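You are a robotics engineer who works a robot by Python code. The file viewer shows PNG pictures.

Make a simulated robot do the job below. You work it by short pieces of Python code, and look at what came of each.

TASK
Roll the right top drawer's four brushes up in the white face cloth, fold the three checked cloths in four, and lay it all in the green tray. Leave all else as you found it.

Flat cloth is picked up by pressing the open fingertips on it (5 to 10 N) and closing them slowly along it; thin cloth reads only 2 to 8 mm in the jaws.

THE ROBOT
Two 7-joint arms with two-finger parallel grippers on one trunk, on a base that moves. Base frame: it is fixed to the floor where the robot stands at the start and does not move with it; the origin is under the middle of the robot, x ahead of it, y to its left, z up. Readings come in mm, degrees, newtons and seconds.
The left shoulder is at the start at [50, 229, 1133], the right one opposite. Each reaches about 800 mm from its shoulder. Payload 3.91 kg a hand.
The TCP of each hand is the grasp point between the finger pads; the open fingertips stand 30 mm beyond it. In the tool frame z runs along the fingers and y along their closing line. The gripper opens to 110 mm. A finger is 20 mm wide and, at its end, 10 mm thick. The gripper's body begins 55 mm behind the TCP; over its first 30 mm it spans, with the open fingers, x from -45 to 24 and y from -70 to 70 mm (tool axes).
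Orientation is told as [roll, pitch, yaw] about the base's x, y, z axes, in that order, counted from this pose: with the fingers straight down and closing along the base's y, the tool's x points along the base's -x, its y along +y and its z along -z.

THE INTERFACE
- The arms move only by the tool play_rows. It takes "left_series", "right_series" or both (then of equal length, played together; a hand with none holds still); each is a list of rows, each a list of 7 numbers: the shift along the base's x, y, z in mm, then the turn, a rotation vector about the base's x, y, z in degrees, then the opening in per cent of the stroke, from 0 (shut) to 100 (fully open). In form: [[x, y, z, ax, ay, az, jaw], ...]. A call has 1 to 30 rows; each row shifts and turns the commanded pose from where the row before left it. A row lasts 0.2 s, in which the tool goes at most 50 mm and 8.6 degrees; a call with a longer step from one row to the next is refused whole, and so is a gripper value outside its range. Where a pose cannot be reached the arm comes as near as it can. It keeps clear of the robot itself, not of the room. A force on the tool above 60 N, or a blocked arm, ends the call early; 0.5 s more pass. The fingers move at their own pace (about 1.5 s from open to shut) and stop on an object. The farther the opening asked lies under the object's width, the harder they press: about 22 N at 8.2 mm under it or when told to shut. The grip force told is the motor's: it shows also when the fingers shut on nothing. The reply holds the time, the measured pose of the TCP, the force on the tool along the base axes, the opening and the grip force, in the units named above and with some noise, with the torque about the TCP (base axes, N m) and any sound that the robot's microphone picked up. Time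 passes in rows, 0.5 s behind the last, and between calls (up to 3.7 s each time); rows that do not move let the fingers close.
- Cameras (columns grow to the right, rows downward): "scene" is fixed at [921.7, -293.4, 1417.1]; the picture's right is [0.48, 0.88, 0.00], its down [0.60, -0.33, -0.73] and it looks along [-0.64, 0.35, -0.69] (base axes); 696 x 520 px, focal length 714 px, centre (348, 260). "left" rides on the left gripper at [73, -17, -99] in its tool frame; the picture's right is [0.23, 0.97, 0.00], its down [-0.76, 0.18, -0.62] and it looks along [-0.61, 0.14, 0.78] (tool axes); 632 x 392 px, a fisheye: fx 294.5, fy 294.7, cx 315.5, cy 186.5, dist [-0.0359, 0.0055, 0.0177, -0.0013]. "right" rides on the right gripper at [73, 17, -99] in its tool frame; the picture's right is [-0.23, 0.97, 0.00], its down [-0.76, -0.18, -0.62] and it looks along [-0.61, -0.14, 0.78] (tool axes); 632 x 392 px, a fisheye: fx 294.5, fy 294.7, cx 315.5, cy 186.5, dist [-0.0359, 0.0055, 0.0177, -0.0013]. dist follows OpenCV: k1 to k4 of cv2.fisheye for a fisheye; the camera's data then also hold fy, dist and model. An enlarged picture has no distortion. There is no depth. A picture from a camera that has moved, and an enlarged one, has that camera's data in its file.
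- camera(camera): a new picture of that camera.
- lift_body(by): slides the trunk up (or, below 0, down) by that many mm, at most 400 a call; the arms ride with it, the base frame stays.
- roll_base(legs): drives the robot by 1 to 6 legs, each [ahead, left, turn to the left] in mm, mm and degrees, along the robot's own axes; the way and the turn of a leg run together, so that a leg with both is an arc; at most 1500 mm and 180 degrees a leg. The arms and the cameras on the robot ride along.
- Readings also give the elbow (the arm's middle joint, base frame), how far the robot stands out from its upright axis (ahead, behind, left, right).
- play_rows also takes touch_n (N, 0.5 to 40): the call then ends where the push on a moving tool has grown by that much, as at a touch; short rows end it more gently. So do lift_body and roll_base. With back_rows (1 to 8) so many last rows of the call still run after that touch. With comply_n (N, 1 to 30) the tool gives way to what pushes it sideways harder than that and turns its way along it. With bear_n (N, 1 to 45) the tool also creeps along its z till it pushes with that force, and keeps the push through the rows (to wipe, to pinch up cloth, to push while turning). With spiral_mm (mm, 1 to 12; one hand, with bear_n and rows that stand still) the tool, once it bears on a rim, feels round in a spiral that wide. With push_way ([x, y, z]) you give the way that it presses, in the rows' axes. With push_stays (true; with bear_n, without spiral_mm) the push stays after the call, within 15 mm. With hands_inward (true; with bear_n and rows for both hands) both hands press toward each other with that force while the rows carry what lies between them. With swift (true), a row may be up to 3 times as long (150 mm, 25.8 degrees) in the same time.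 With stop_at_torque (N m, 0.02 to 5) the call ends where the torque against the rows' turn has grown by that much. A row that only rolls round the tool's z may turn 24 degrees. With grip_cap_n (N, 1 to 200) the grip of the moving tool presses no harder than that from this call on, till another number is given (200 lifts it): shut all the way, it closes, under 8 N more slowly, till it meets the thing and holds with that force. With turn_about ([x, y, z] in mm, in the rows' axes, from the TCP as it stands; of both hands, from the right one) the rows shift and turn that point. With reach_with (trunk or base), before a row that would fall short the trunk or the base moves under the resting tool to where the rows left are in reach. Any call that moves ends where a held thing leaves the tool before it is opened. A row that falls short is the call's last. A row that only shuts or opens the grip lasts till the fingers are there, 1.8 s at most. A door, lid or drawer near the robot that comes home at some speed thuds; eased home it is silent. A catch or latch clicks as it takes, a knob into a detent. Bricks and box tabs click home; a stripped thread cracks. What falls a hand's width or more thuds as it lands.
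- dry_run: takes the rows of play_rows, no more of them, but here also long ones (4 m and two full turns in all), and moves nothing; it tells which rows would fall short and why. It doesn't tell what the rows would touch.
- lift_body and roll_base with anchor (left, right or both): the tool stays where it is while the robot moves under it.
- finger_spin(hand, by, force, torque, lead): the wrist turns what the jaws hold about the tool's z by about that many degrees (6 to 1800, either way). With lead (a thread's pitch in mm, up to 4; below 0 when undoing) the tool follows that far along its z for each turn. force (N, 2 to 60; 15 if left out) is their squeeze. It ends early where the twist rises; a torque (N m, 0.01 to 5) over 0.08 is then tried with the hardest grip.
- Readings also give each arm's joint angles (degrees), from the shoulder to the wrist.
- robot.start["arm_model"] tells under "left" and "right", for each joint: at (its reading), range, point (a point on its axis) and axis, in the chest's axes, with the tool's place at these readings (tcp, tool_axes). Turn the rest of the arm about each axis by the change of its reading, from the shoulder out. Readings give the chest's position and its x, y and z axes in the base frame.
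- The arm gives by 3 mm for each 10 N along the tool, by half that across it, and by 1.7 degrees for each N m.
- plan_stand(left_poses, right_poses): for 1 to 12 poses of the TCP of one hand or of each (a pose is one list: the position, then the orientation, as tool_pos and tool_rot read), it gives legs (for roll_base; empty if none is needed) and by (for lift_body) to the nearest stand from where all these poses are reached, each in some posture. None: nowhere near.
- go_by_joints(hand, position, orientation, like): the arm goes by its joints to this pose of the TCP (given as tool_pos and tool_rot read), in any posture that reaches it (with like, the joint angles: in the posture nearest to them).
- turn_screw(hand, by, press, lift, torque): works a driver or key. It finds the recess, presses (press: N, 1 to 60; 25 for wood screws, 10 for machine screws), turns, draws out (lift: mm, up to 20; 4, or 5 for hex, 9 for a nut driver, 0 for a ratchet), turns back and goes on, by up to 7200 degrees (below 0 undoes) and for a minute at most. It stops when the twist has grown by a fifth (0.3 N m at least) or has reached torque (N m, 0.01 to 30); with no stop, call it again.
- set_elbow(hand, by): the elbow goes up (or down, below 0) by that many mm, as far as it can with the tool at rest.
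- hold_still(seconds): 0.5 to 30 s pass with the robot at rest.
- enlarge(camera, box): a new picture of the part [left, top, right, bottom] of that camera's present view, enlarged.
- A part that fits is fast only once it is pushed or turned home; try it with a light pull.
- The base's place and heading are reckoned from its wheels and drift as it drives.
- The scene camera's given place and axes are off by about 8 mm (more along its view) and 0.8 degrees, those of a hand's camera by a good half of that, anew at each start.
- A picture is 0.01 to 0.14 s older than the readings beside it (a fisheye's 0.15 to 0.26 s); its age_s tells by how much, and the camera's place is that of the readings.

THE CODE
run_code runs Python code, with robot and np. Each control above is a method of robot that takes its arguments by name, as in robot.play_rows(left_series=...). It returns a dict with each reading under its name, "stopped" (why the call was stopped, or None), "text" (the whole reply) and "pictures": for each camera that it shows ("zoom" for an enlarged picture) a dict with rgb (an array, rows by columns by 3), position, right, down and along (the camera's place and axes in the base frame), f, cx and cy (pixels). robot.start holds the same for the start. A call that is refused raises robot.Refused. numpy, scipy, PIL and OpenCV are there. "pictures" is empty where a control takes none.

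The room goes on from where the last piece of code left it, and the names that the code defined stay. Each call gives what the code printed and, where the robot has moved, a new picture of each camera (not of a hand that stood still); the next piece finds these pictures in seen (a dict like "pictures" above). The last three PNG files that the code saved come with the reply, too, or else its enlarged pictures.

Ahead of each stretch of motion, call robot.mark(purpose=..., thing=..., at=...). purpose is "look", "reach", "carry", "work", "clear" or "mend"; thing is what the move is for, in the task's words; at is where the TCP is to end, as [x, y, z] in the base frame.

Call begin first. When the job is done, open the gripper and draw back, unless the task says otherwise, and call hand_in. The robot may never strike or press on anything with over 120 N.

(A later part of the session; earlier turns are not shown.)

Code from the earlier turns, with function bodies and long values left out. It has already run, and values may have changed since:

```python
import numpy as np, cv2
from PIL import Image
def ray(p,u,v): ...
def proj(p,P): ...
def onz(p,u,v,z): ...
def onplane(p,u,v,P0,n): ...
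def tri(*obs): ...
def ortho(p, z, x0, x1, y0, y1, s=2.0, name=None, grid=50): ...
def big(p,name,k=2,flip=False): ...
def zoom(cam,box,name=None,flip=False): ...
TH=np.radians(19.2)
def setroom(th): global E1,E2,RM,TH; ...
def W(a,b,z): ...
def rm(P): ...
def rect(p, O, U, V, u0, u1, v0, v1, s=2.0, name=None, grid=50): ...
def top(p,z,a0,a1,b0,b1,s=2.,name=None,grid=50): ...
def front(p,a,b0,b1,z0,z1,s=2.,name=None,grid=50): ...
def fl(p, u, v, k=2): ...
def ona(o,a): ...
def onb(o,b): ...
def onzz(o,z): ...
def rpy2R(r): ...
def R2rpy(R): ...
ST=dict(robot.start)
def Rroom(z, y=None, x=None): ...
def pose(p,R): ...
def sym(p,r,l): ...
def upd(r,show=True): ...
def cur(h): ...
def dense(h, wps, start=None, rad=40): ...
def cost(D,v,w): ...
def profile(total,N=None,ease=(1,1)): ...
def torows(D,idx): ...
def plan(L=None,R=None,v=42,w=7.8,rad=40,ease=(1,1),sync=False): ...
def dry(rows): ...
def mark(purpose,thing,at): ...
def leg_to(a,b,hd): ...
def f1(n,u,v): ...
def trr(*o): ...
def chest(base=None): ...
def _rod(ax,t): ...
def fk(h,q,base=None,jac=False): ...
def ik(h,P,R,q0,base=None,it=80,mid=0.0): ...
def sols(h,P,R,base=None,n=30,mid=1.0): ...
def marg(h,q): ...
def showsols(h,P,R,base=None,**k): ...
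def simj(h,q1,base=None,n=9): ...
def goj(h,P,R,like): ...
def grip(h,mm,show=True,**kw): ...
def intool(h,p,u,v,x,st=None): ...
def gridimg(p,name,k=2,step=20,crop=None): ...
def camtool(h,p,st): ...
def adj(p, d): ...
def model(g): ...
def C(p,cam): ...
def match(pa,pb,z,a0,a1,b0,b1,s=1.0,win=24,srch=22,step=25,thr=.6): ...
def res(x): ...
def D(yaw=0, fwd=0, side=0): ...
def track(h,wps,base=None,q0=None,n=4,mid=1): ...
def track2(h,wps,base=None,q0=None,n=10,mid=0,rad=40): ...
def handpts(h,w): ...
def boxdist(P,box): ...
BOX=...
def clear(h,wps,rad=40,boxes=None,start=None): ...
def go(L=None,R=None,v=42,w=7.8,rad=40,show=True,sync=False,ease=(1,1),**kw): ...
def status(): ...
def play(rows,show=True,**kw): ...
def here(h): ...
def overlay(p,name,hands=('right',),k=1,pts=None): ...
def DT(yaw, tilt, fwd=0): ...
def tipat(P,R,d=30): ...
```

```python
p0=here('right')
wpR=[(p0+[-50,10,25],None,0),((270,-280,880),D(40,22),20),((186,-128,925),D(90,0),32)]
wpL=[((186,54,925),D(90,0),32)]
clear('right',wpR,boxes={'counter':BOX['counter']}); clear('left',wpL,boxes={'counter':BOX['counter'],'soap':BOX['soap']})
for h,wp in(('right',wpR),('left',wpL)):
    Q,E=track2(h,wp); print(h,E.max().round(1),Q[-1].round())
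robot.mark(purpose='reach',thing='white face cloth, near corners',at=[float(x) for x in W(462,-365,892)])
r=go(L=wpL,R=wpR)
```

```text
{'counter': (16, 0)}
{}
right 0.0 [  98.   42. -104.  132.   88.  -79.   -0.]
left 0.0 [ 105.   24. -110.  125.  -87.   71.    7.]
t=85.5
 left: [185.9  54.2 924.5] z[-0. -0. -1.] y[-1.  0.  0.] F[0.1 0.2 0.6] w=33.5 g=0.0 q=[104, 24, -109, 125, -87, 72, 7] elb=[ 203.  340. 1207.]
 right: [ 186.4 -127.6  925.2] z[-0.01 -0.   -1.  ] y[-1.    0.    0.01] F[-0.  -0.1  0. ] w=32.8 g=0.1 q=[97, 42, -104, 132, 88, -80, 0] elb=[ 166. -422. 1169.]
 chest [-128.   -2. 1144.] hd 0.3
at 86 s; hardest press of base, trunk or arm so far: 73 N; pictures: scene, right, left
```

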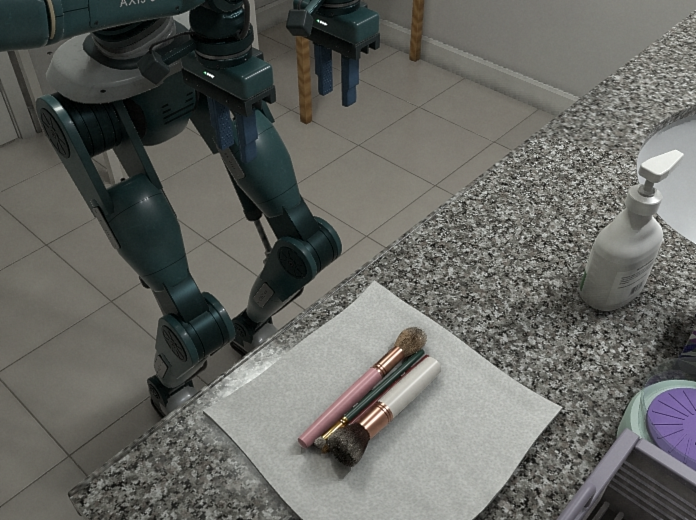

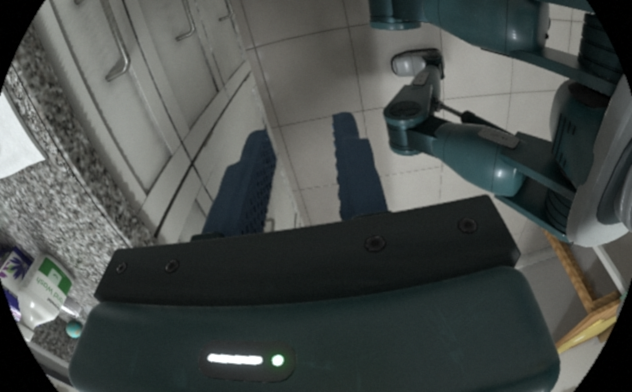

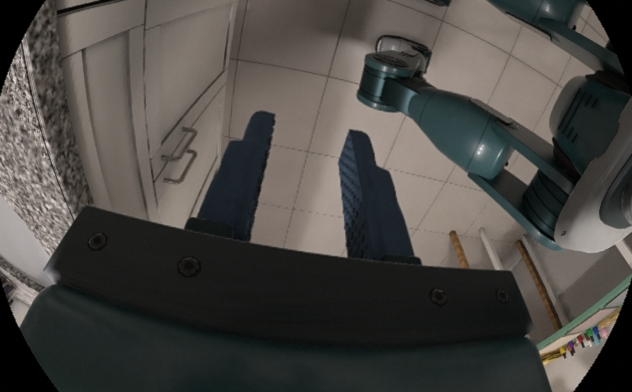

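```python
S8=dict(seen); a_,b_=C(seen['right'],'right'),C(seen['left'],'left')
print('knee front',trr((a_,388,128),(b_,360,80)),'toe',onzz((a_,391,66),20),onzz((b_,376,47),20))
print('pelvis front',trr((a_,565,190),(b_,557,205)))
p=zoom('left',[500,80,632,392],'w3'); p=zoom('right',[0,80,132,392],'w4')
```

```text
knee front (array([ 58. , 160.1, 388.3]), [1.9, 1.9]) toe [-39.1 115.   20. ] [-45.5 129.   20. ]
pelvis front (array([-203.9,  123.4,  762.8]), [15.6, 15.6])
at 86 s; hardest press of base, trunk or arm so far: 73 N; pictures: w3.png, w4.png
```

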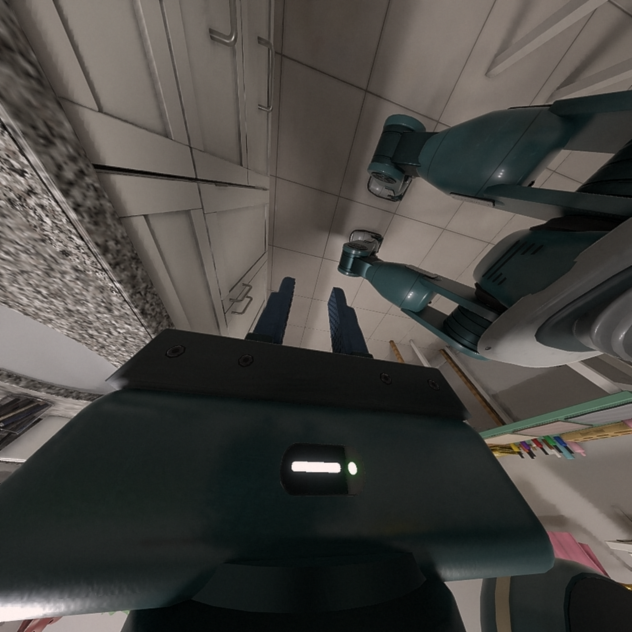

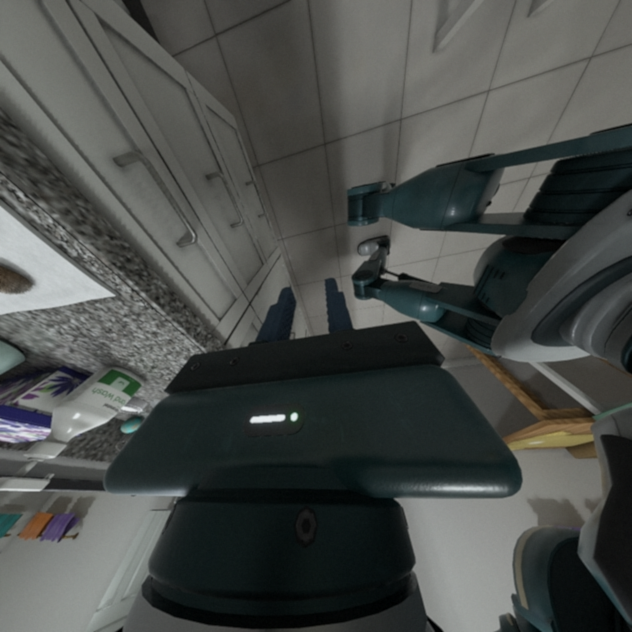

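```python
def base_now():
    A=np.array(ST['chest axes']); c=rm(ST['chest position']); return c[0],c[1],np.degrees(np.arctan2(A[0,1],A[0,0])-TH),c[2]
def leg_to(a,b,hd,frm=None):
    a0,b0,h0=(frm or base_now())[:3]; T=np.array([a-a0,b-b0]); dh=(hd-h0+180)%360-180
    ang=np.radians(h0+dh/2); k=1 if abs(dh)<1e-3 else np.radians(dh/2)/np.sin(np.radians(dh/2))
    return [float(k*(T[0]*np.cos(ang)+T[1]*np.sin(ang))),float(k*(-T[0]*np.sin(ang)+T[1]*np.cos(ang))),float(dh)]
r=upd(robot.lift_body(by=55),False)
if not r['stopped']:
    lg=leg_to(140,-240,0); print(lg); r=upd(robot.roll_base(legs=[lg]))
else: status()
```

```text
[267.5866466863255, -239.26643807324447, -0.29310970817928705]
t=95.4 STOP: stopped in leg 1: the robot was blocked (base on something outside, ahead, 0.24 m up); the commanded pose is now the measured one
 left: [ 384.  -123.2  979.5] z[ 0.  0. -1.] y[-1.  0.  0.] F[0.2 0.3 0.3] w=33.5 g=0.0 q=[104, 24, -110, 125, -87, 71, 7] elb=[ 401.  162. 1265.]
 right: [ 384.3 -305.7  979.8] z[-0.01  0.   -1.  ] y[-1.    0.    0.01] F[ 0.3 -0.3 -0.1] w=32.8 g=0.0 q=[98, 42, -105, 132, 88, -79, 0] elb=[ 362. -599. 1228.]
 chest [  70. -178. 1200.] hd 0.1
at 95 s; hardest press of base, trunk or arm so far: 73 N; pictures: scene, right, left
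```

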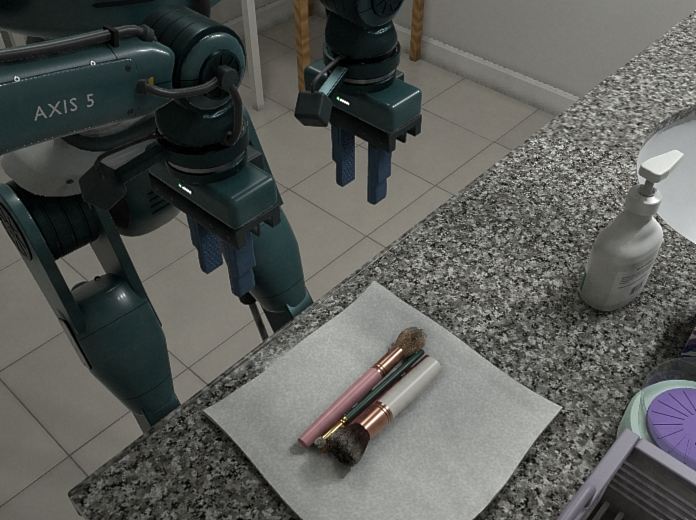

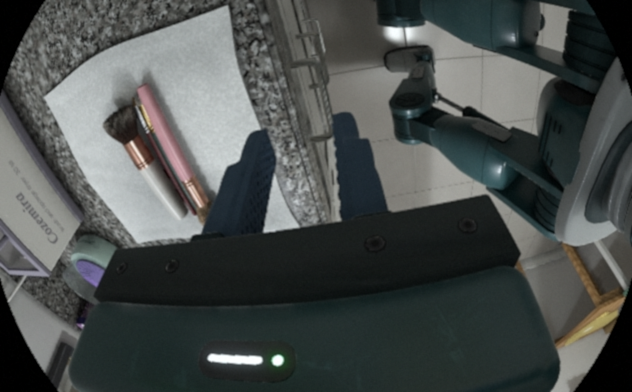

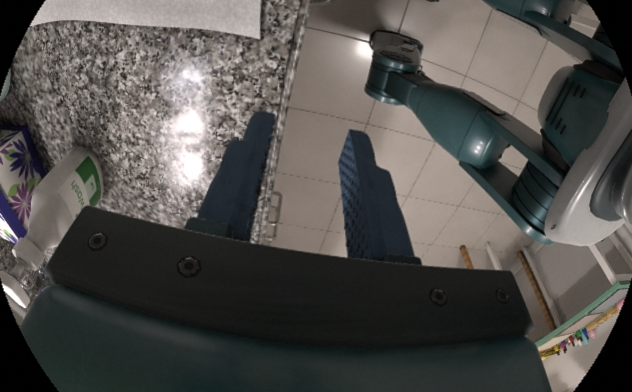

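```python
B=(66,-250,0,1200)
for h,b1,q0 in(('right',-368,[70,50,-90,100,70,-80,-20]),('left',-192,[110,41,-100,87,-76,94,-45])):
    q,e=ik(h,W(400,b1,980),D(90),ST[h+'_joint angles'],B)
    wp=[((645,b1,892),D(90),30),((580,b1,960),D(90,20),0),((490,b1,895),D(90,40),0)]
    if h=='right': wp+=[((550,-280,892),D(90,-38),0),((500,-280,895),D(90,62),0)]
    Q,E=track2(h,wp,B,q0=q); print('  ',h,E.max().round(1),*Q[10::10].round())
robot.mark(purpose='reach',thing='white face cloth, far corners',at=[float(x) for x in W(645,-368,892)])
lg=leg_to(66,-250,0); r=upd(robot.roll_base(legs=[lg]))
```

```text
right 0.2 [  86.   19. -104.   65.   93.  -74.  -44.] [  94.   32. -109.  101.   70.  -67.  -15.] [  85.   33. -118.  122.   28.  -75.   18.] [  78.   -2. -103.   35.  116. -103.  -53.] [  88.    5. -134.  114.   15.  -92.   46.]
   left 0.0 [  88.    9. -110.   59.  -81.   72.  -41.] [ 100.   19. -117.   96. -104.   62.   -8.] [  94.   17. -127.  119. -146.   75.   33.]
t=97.0
 left: [ 379.6 -193.3  980. ] z[ 0.  0. -1.] y[-1.    0.01  0.  ] F[-0.2  0.1  0.3] w=33.5 g=0.1 q=[104, 24, -110, 125, -87, 71, 7] elb=[ 397.   92. 1265.]
 right: [ 379.7 -375.5  980.1] z[-0.01  0.   -1.  ] y[-1.    0.01  0.01] F[ 0.2 -0.3 -0.1] w=32.8 g=0.0 q=[98, 42, -105, 132, 88, -79, 0] elb=[ 358. -669. 1228.]
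 chest [  65. -248. 1200.] hd 0.1
at 97 s; hardest press of base, trunk or arm so far: 73 N; pictures: scene, right, left
```

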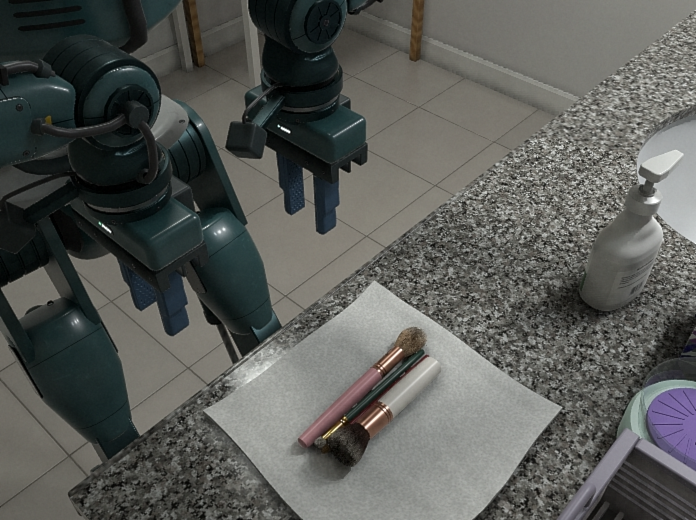

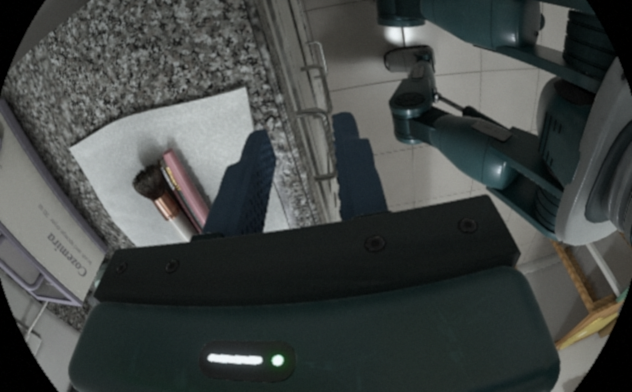

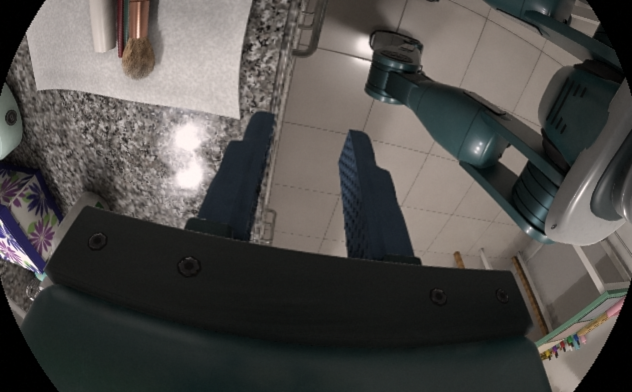

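```python
S9=dict(seen)
print('R far-right',onzz((C(seen['right'],'right'),69,149),861),'near-right',onzz((C(seen['right'],'right'),246,87),861))
print('L far-left',onzz((C(seen['left'],'left'),37,89),861),'near-left',onzz((C(seen['left'],'left'),239,119),861))
wpL=[((560,-192,965),D(90),36),((642,-192,925),D(90),36)]; wpR=[((560,-372,965),D(90),36),((642,-372,925),D(90),36)]
r=go(L=wpL,R=wpR)
def both_top(z,a0,a1,b0,b1,s=2.,name='t1',cams=('left','right')):
    Image.fromarray(np.vstack([top(C(robot.camera(camera=c)['pictures'][c],c),z,a0,a1,b0,b1,s,None) for c in cams])).save(name+'.png')
both_top(862,540,720,-450,-110,3)
```

```text
R far-right [ 665.4 -390.3  861. ] near-right [ 428.7 -384.   861. ]
L far-left [ 664.5 -157.4  861. ] near-left [ 429.1 -149.3  861. ]
t=99.3
 left: [ 642.  -191.9  924.9] z[-0.  0. -1.] y[-1.  0.  0.] F[-0.2  0.1  0.5] w=36.6 g=0.0 q=[88, 7, -107, 54, -80, 75, -45] elb=[ 424.    2. 1189.]
 right: [ 641.  -372.2  924.5] z[-0.  0. -1.] y[-1.  0.  0.] F[ 0.3 -0.2  0.2] w=35.9 g=0.0 q=[87, 19, -103, 62, 94, -77, -47] elb=[ 415. -557. 1183.]
 chest [  65. -248. 1203.] hd 0.1
at 99 s; hardest press of base, trunk or arm so far: 73 N; pictures: scene, right, left, t1.png
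```

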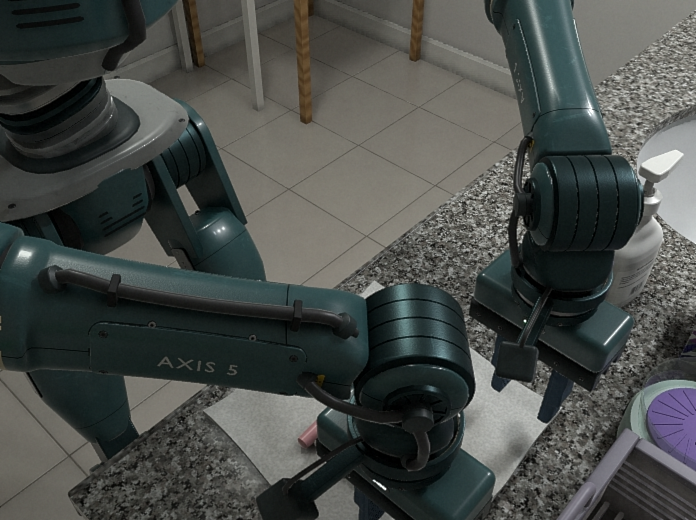

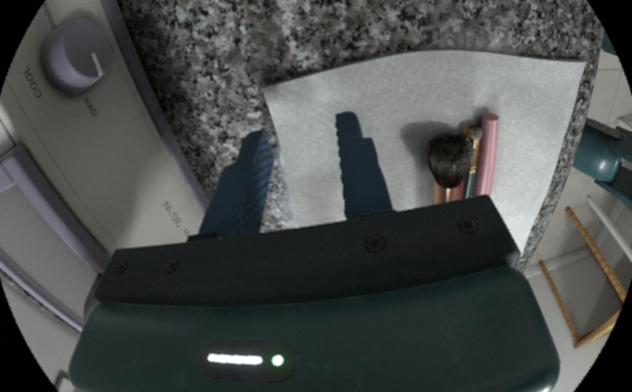

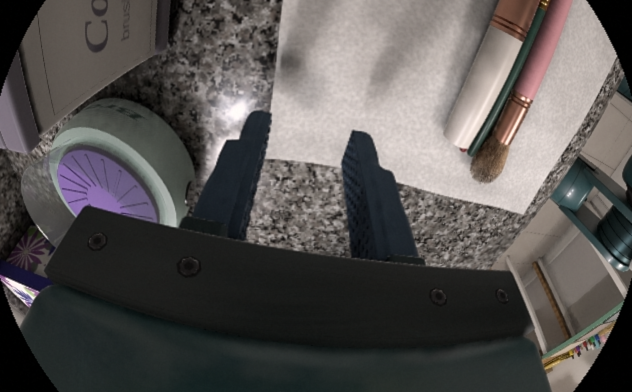

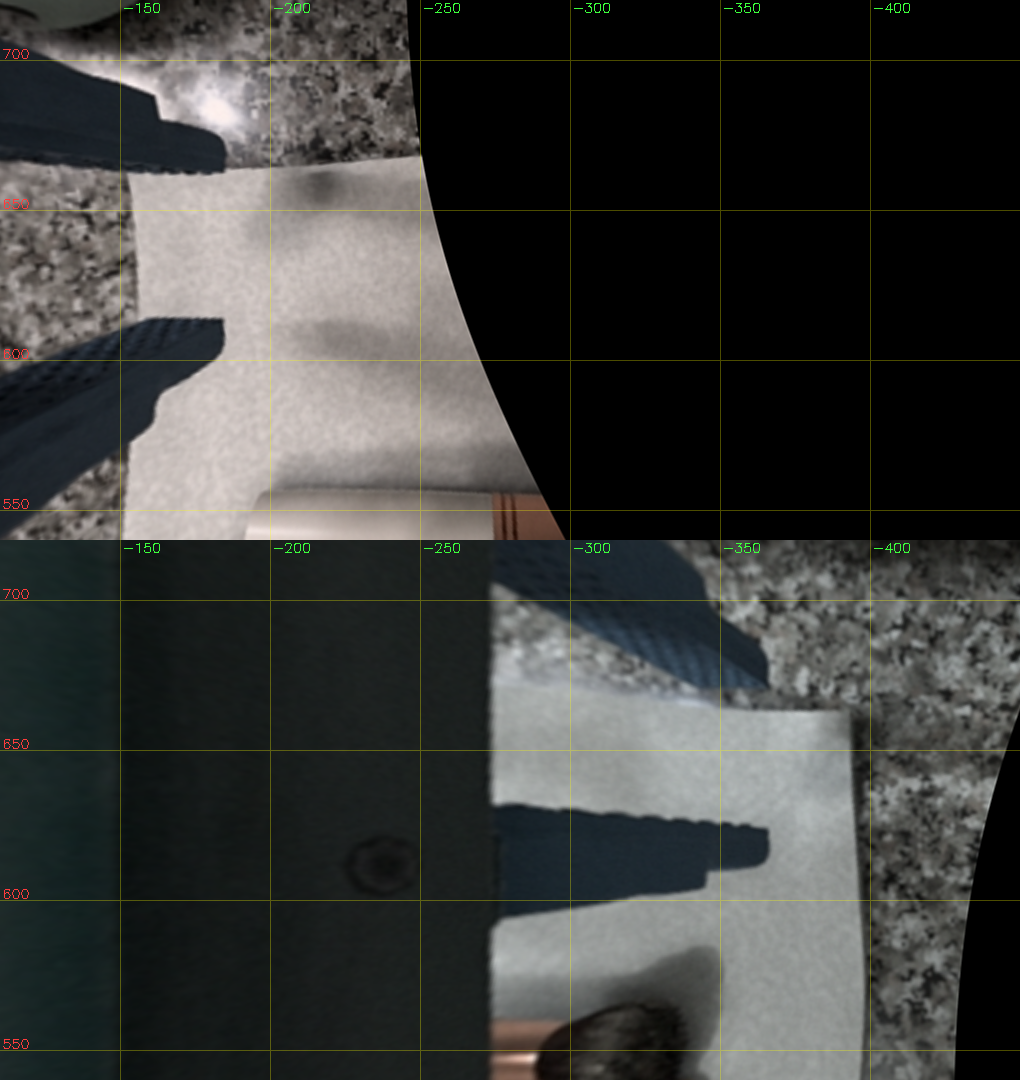

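```python
r=go(L=[((637,-184,895),D(90),36)],R=[((636,-365,895),D(90),36)],v=16,show=False)
def pinch(hands,w0,shift=None,n=8,N=7,wait=3):
    rows={}
    for h in hands:
        d=np.zeros(3) if shift is None else RM@np.array(shift[h] if isinstance(shift,dict) else shift,float)
        rows[h+'_series']=[[0,0,0,0,0,0,w0/1.1]]*wait+[[*map(float,d/n),0,0,0,w0*(1-(i+1)/n)/1.1] for i in range(n)]+[[0,0,0,0,0,0,0]]
    return play(rows,bear_n=N)
robot.mark(purpose='work',thing='white face cloth',at=[float(x) for x in W(620,-365,890)])
r=pinch(('left','right'),36,(-16,0,0),wait=4)
```

```text
t=103.2
 left: [ 621.8 -184.2  890.6] z[ 0.01 -0.01 -1.  ] y[-1.   -0.   -0.01] F[1.7 0.5 6.9] w=8.5 g=7.7 q=[86, 10, -109, 61, -84, 70, -40] elb=[ 422.   19. 1176.]
 right: [ 622.  -364.   892.3] z[ 0.01  0.   -1.  ] y[-1.   -0.01 -0.01] F[1.4 1.2 6.1] w=8.5 g=11.8 q=[84, 20, -103, 66, 91, -73, -43] elb=[ 412. -563. 1166.]
 chest [  64. -248. 1203.] hd 0.1
at 103 s; hardest press of base, trunk or arm so far: 73 N; pictures: scene, right, left
```

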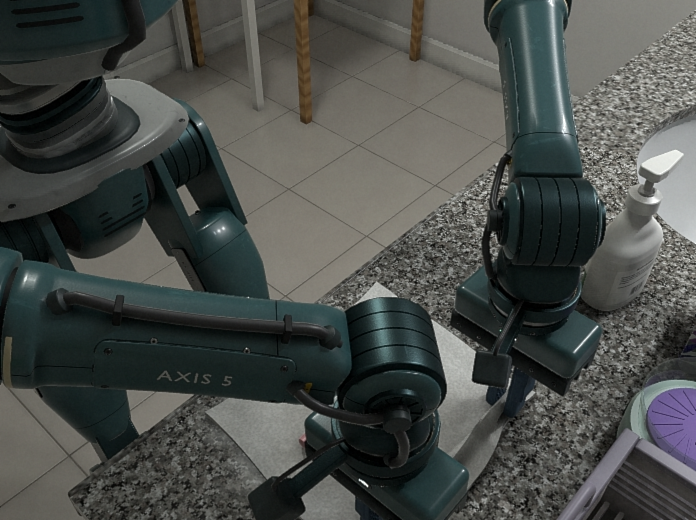

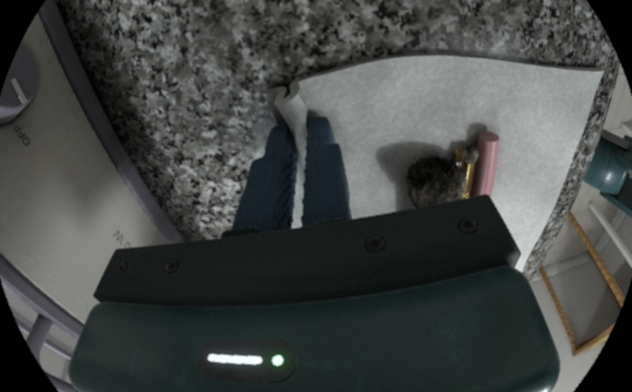

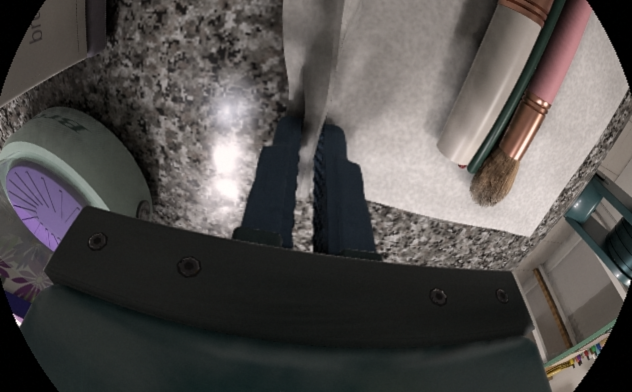

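```python
mark('mend','white face cloth',(637,-365,893))
d=RM@np.array([15/6,0,0.15]); rows=[[*map(float,d),0,0,0,(9+27*(i+1)/6)/1.1] for i in range(6)]
r=play({'left_series':rows,'right_series':rows},show=False)
mark('reach','white face cloth, near corners',(452,-358,892))
pl,pr=here('left'),here('right')
r=go(L=[(pl+[-5,0,48],None,30),((480,-182,945),D(90),28),((452,-180,922),D(90),28)],R=[(pr+[-5,0,48],None,30),((480,-360,945),D(90),28),((452,-360,922),D(90),28)],rad=30)
both_top(862,390,700,-450,-110,2.2)
```

```text
t=107.0
 left: [ 452.5 -179.4  919.7] z[ 0.  0. -1.] y[-1.  0.  0.] F[-0.1 -0.1  0.4] w=27.2 g=0.0 q=[95, 25, -113, 110, -93, 69, -6] elb=[ 403.   96. 1218.]
 right: [ 452.6 -360.9  918. ] z[ 0. -0. -1.] y[-1. -0. -0.] F[ 0.2 -0.2  0. ] w=27.4 g=0.1 q=[89, 35, -106, 114, 82, -75, -11] elb=[ 379. -640. 1190.]
 chest [  65. -248. 1200.] hd 0.1
at 107 s; hardest press of base, trunk or arm so far: 73 N; pictures: scene, right, left, t1.png
```

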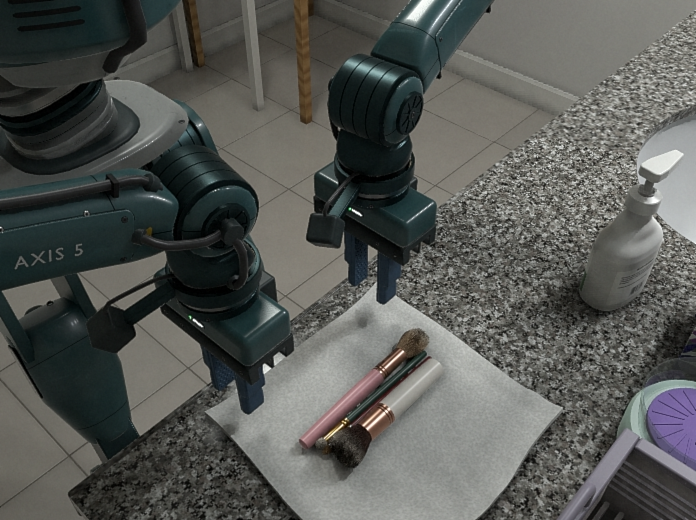

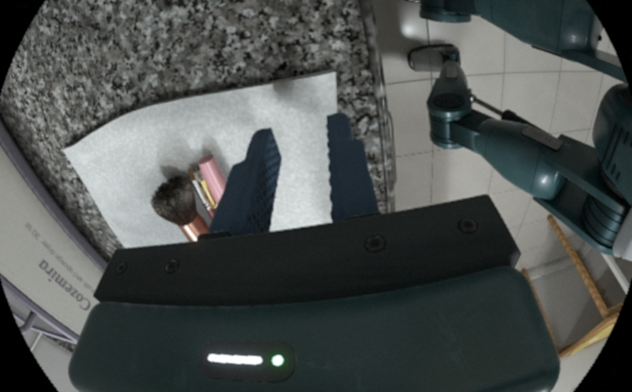

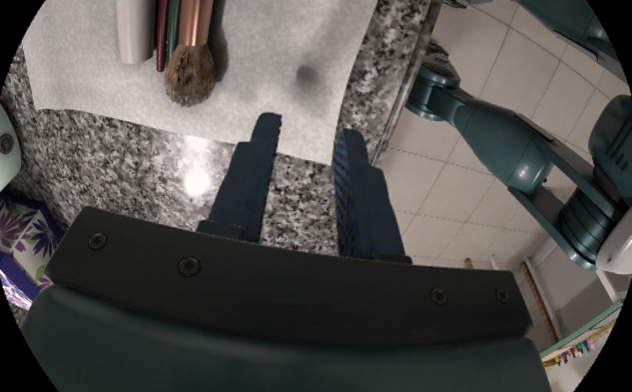

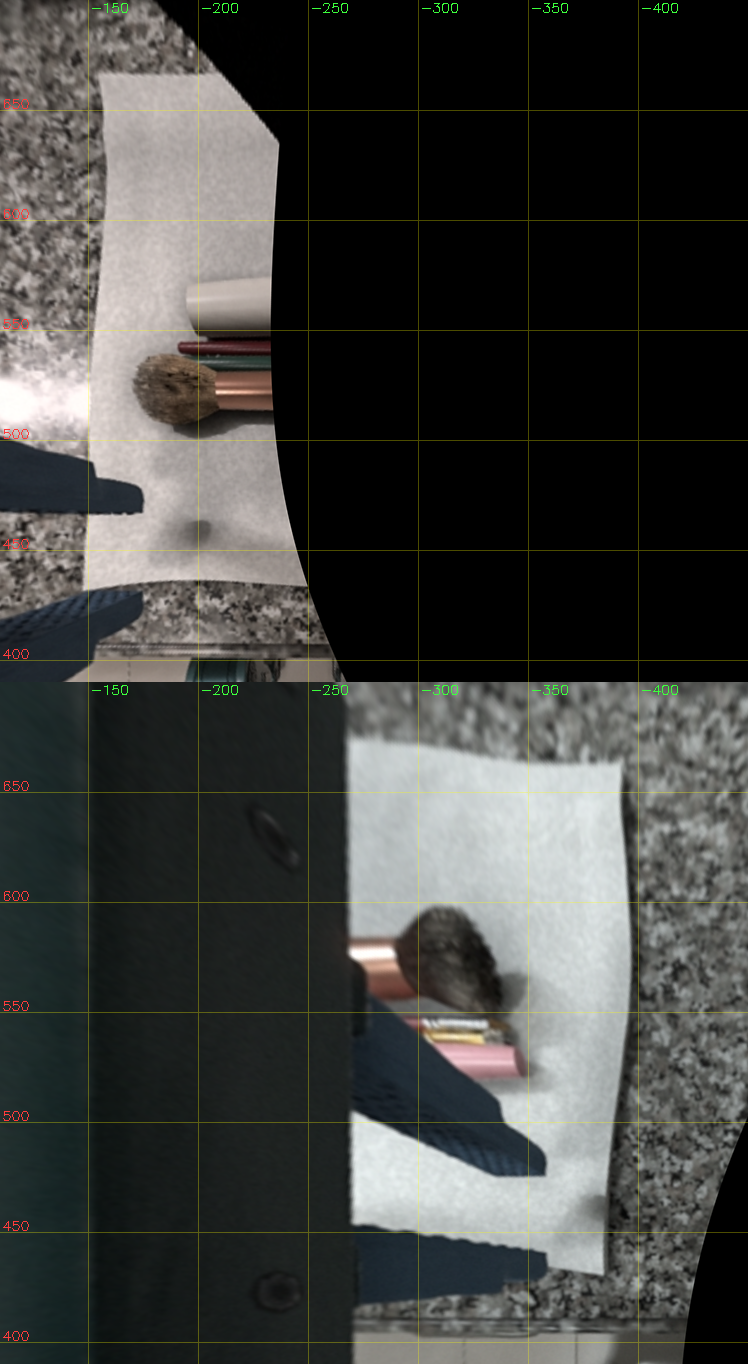

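```python
r=go(L=[((456,-178,893.5),D(90),27)],R=[((454.5,-360,895),D(90),27)],v=14,show=False)
mark('work','white face cloth',(444,-360,891))
r=pinch(('left','right'),27,(-10,0,0),n=6,wait=4)
both_top(866,390,700,-450,-110,2.2)
```

```text
t=110.7
 left: [ 446.7 -178.5  891.6] z[ 0.   -0.01 -1.  ] y[-1.  0. -0.] F[ 1.7 -0.1  6.8] w=4.1 g=22.0 q=[92, 25, -115, 109, -97, 67, -5] elb=[ 404.   95. 1201.]
 right: [ 445.6 -359.1  891.2] z[ 0.  0. -1.] y[-1.  0.  0.] F[ 1.4 -0.4  8.5] w=4.1 g=22.1 q=[86, 35, -108, 113, 78, -73, -9] elb=[ 380. -637. 1174.]
 chest [  64. -248. 1200.] hd 0.1
at 111 s; hardest press of base, trunk or arm so far: 73 N; pictures: scene, right, left, t1.png
```

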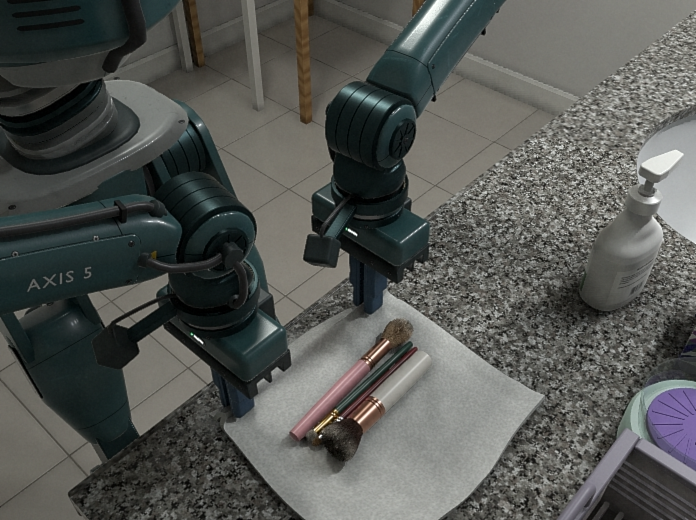

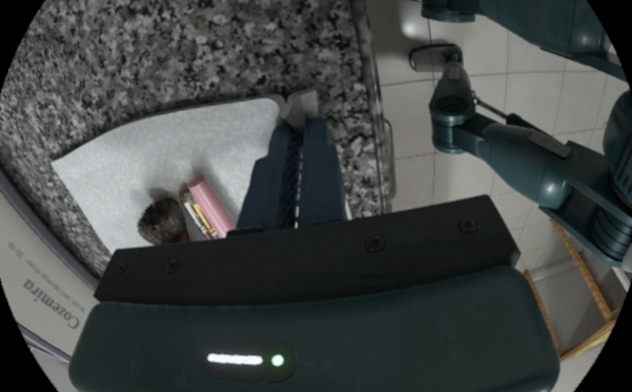

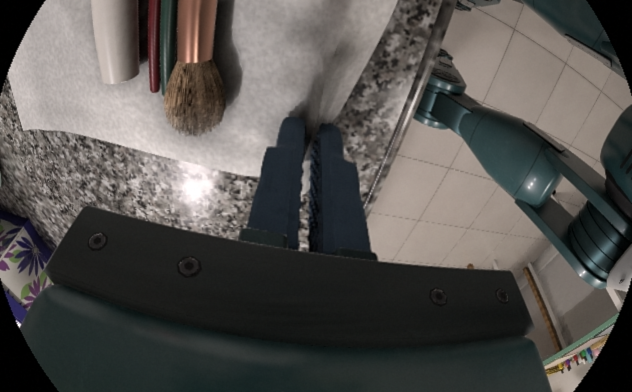

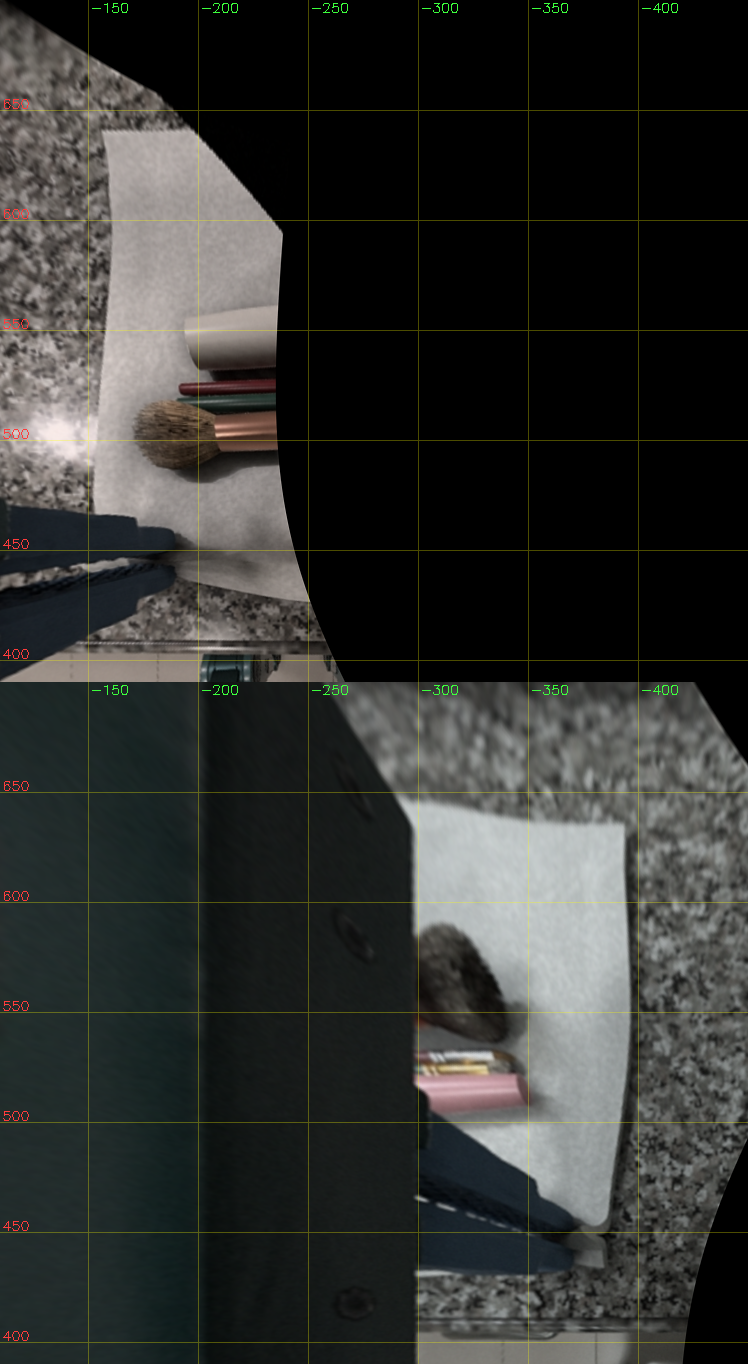

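```python
cs=C(seen['scene'],'scene'); print('pink',onzz((cs,335,400),871),'white',onzz((cs,400,383),874))
def tp(a,b,z,lean,jaw=0,yaw=90): 
    R=D(yaw,lean); return (tipat((a,b,z),R),R,jaw)
prof=[(455,892,-5),(485,910,-15),(520,904,-27),(546,891,-33)]
wpL=[tp(a,-179,z,l) for a,z,l in prof]; wpR=[tp(a,-359,z,l) for a,z,l in prof]
for h,wp in(('right',wpR),('left',wpL)):
    Q,E=track2(h,wp); print(h,E.max().round(1),Q[-1].round())
mark('work','white face cloth',wpR[-1][0])
r=go(L=wpL,R=wpR,v=14,w=4,rad=20,sync=True)
p=zoom('scene',[200,280,520,520],'o1')
```

```text
pink [ 518.4 -302.3  871. ] white [ 551.4 -248.9  874. ]
right 0.2 [  81.   11. -101.   46.  112. -102.  -54.]
left 0.2 [  83.    3. -106.   39.  -63.  101.  -54.]
t=113.6
 left: [ 560.7 -178.2  913.4] z[-0.55  0.   -0.84] y[-0.84 -0.    0.55] F[ 0.2 -0.1  0.6] w=3.7 g=22.8 q=[82, 3, -105, 40, -64, 101, -54] elb=[ 421.  -22. 1153.]
 right: [ 560.3 -359.7  912.5] z[-0.55 -0.   -0.84] y[-0.84  0.01  0.55] F[-0.3  0.1  0.3] w=3.9 g=21.6 q=[81, 11, -100, 47, 110, -103, -54] elb=[ 419. -515. 1147.]
 chest [  65. -248. 1200.] hd 0.1
at 114 s; hardest press of base, trunk or arm so far: 73 N; pictures: scene, right, left, o1.png
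```

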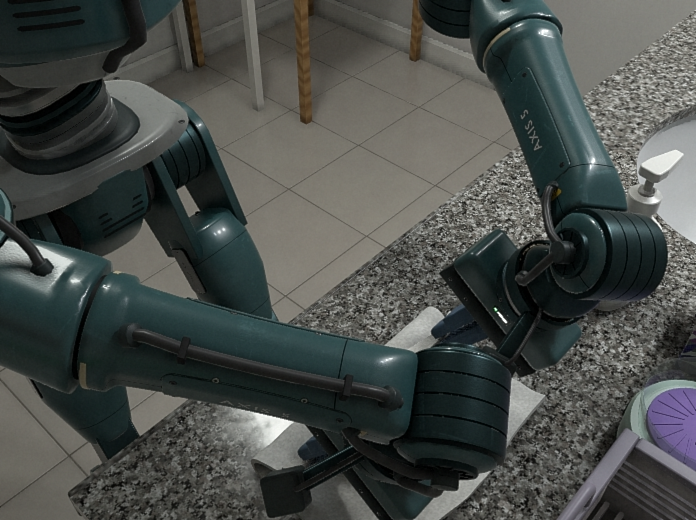

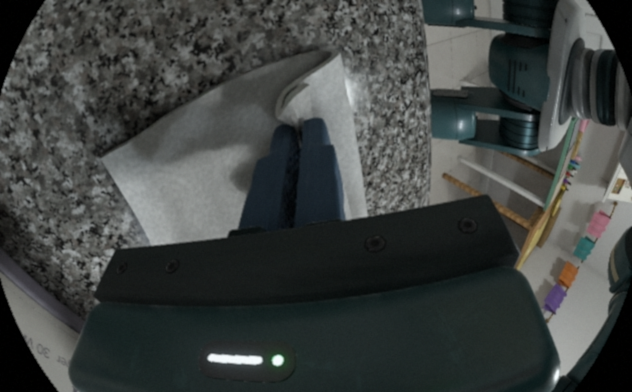

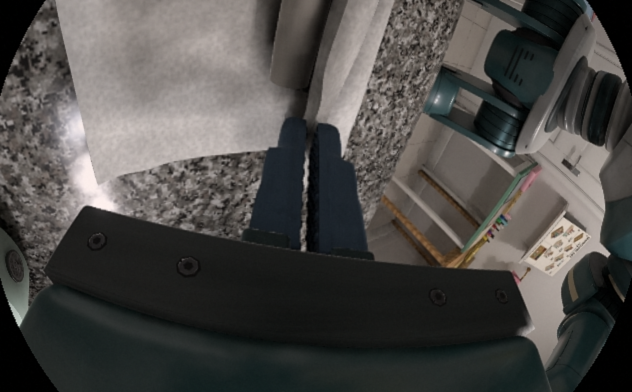

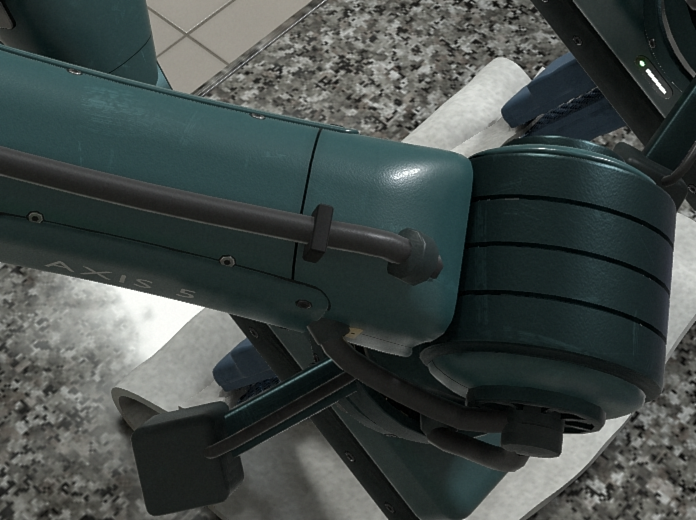

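```python
pl=zoom('left',[200,0,420,200],'o1'); pr=zoom('right',[220,20,420,200],'o2')
pw=zoom('left',[200,0,430,60])
im=top(C(pl,'left'),874,460,660,-330,-130,3,None); im2=top(C(pr,'right'),874,460,660,-420,-220,3,None); Image.fromarray(np.hstack([im,im2])).save('t1.png')
```

```text
at 114 s; hardest press of base, trunk or arm so far: 73 N; pictures: o1.png, o2.png, t1.png
```

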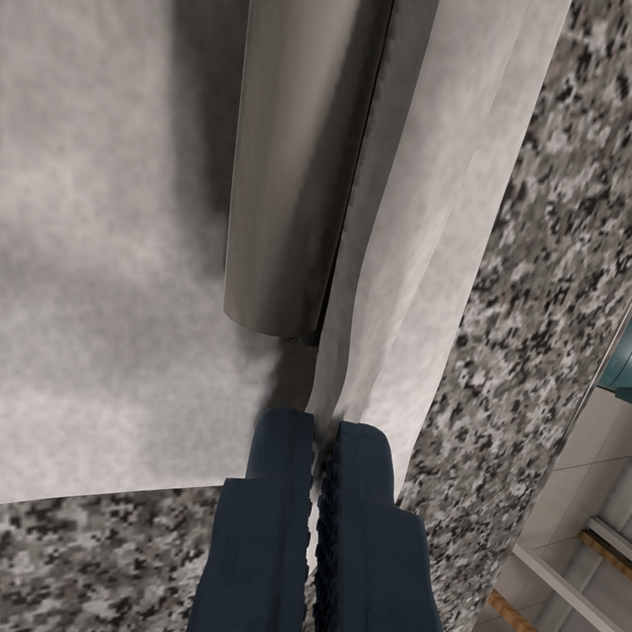

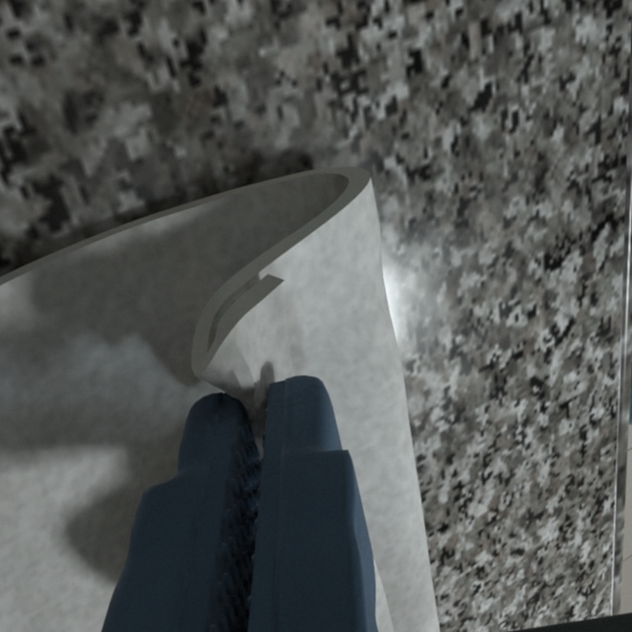

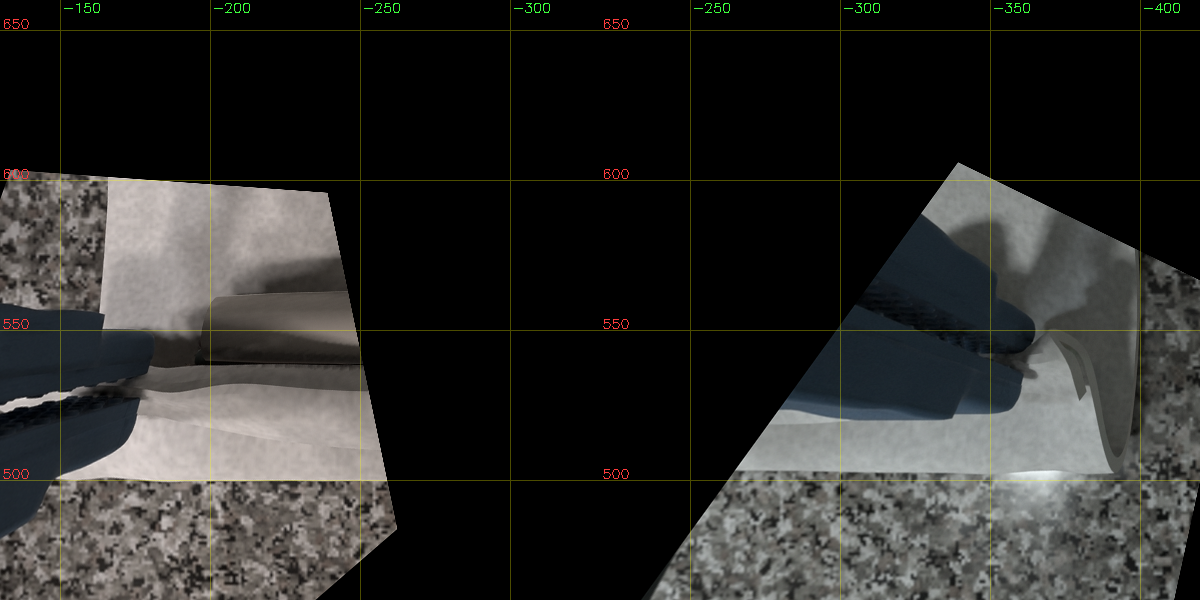

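```python
wpL=[tp(548,-179,889,-33,22),tp(585,-179,900,-15,26),tp(600,-179,935,0,30)]; wpR=[tp(548,-359,889,-33,22),tp(585,-359,900,-15,26),tp(600,-359,935,0,30)]
mark('clear','white face cloth',wpR[-1][0])
r=play({'left_series':[[0,0,0,0,0,0,20]],'right_series':[[0,0,0,0,0,0,20]]},show=False)
r=go(L=wpL[1:],R=wpR[1:],v=16,w=5,rad=20,sync=True)
pl=zoom('left',[250,0,560,200],'o1'); pr=zoom('right',[250,0,560,220],'o2')
```

```text
t=116.5
 left: [ 600.9 -179.5  965.2] z[-0.01  0.   -1.  ] y[-1.   -0.    0.01] F[-0.2  0.2  0.3] w=30.8 g=0.0 q=[96, 16, -108, 73, -79, 76, -35] elb=[ 418.   46. 1226.]
 right: [ 601.2 -359.   965.7] z[-0.01  0.   -1.  ] y[-1.   -0.    0.01] F[ 0.   0.  -0.2] w=27.9 g=0.0 q=[92, 24, -102, 77, 94, -80, -38] elb=[ 407. -582. 1207.]
 chest [  65. -248. 1202.] hd 0.1
at 117 s; hardest press of base, trunk or arm so far: 73 N; pictures: scene, right, left, o1.png, o2.png
```

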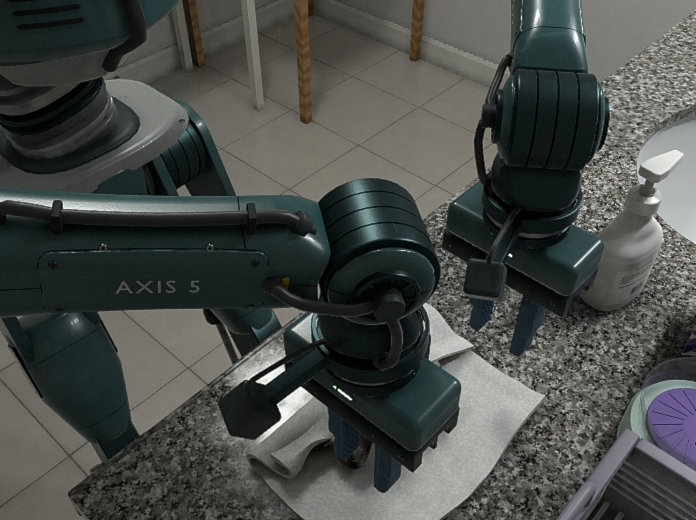

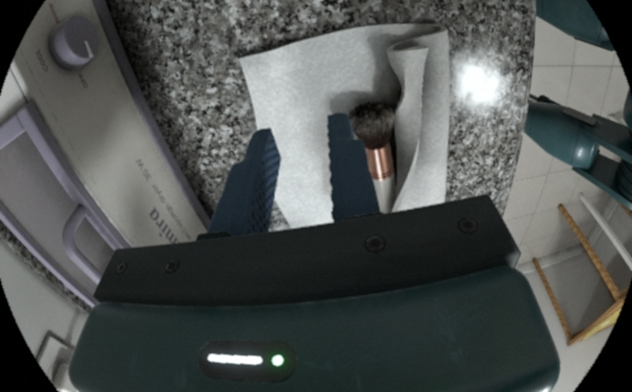

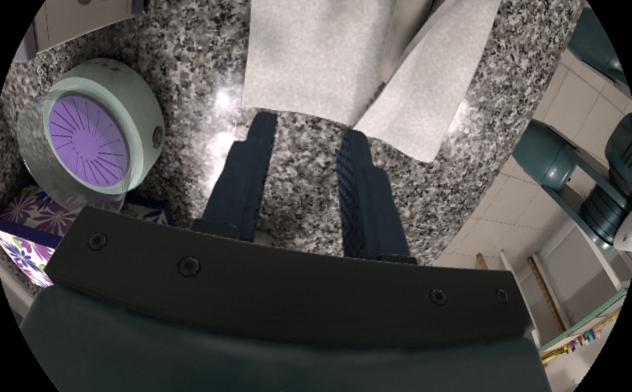

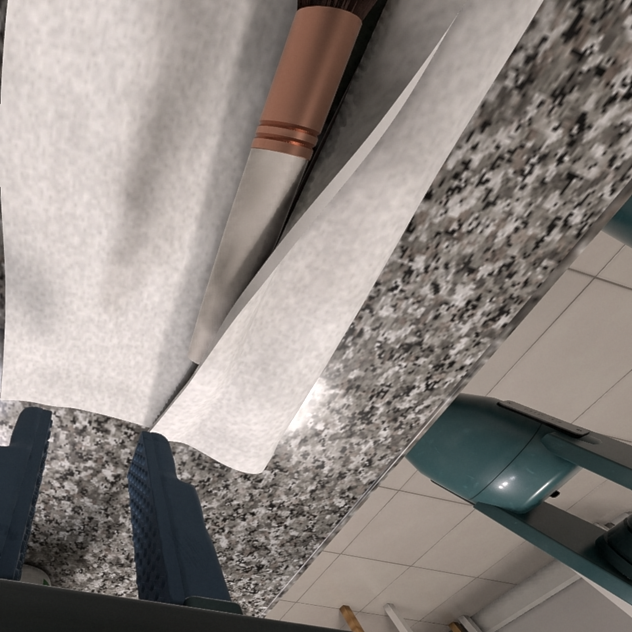

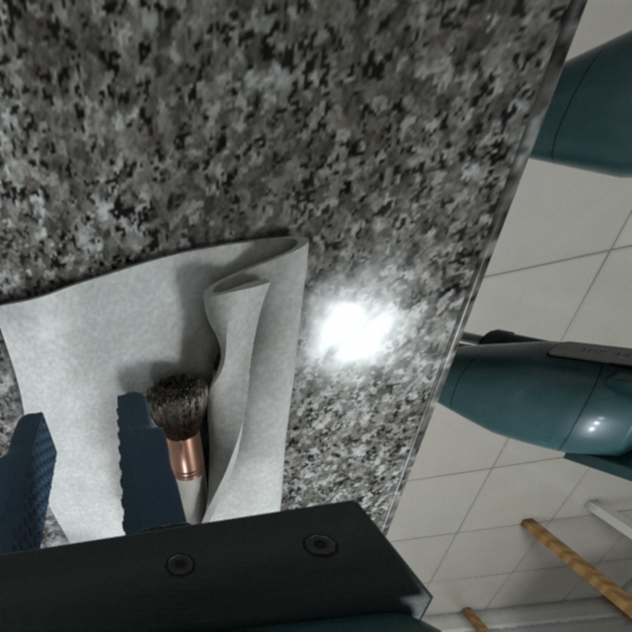

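```python
cl,cr=C(pl,'left'),C(pr,'right')
print('left cam',rm(cl['position']),'right cam',rm(cr['position']))
for u,v in((230,320),(290,235),(350,170),(420,75),(456,18)):
    print('L edge',[onzz((cl,u,v),z) for z in(885,895,905)])
for u,v in((270,283),(252,340),(243,420),(232,465),(215,520)):
    print('R edge',[onzz((cr,u,v),z) for z in(880,890,900)])
print('white ferrule',trr((cl,283,140),(cr,187,472)),'head',trr((cr,178,405),(cl,335,-20)))
print('fold',onzz((cr,292,400),872),onzz((cl,380,270),872),'crease R',onzz((cr,207,300),875))
both_top(874,460,660,-420,-130,3,'t1')
p=zoom('scene',[220,380,420,520],'o1')
```

```text
left cam [ 612.58380409 -247.25339255 1057.47772587] right cam [ 579.27375252 -430.14513227 1068.88647559]
L edge [array([ 550.6, -221.2,  885. ]), array([ 554.2, -222.7,  895. ]), array([ 557.7, -224.2,  905. ])]
L edge [array([ 541.5, -253.1,  885. ]), array([ 545.6, -252.8,  895. ]), array([ 549.7, -252.5,  905. ])]
L edge [array([ 531.1, -274.1,  885. ]), array([ 535.8, -272.5,  895. ]), array([ 540.5, -271. ,  905. ])]
L edge [array([ 523.9, -298. ,  885. ]), array([ 529.1, -295.1,  895. ]), array([ 534.2, -292.2,  905. ])]
L edge [array([ 522. , -309.7,  885. ]), array([ 527.2, -306.1,  895. ]), array([ 532.5, -302.5,  905. ])]
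R edge [array([ 512.9, -380. ,  880. ]), array([ 516.4, -382.7,  890. ]), array([ 520. , -385.3,  900. ])]
R edge [array([ 520. , -356.1,  880. ]), array([ 523.1, -360.1,  890. ]), array([ 526.3, -364. ,  900. ])]
R edge [array([ 523.6, -312.1,  880. ]), array([ 526.5, -318.4,  890. ]), array([ 529.5, -324.6,  900. ])]
R edge [array([ 529.6, -281.9,  880. ]), array([ 532.3, -289.7,  890. ]), array([ 534.9, -297.6,  900. ])]
R edge [array([ 541.1, -236.9,  880. ]), array([ 543.1, -247.1,  890. ]), array([ 545.2, -257.3,  900. ])]
white ferrule (array([ 555.1, -277.6,  874.4]), [1.2, 1.2]) head (array([ 554. , -317.1,  858.8]), [2.1, 2.1])
fold [ 494.4 -314.2  872. ] [ 492.9 -251.3  872. ] crease R [ 539.7 -377.6  875. ]
at 117 s; hardest press of base, trunk or arm so far: 73 N; pictures: t1.png, o1.png
```

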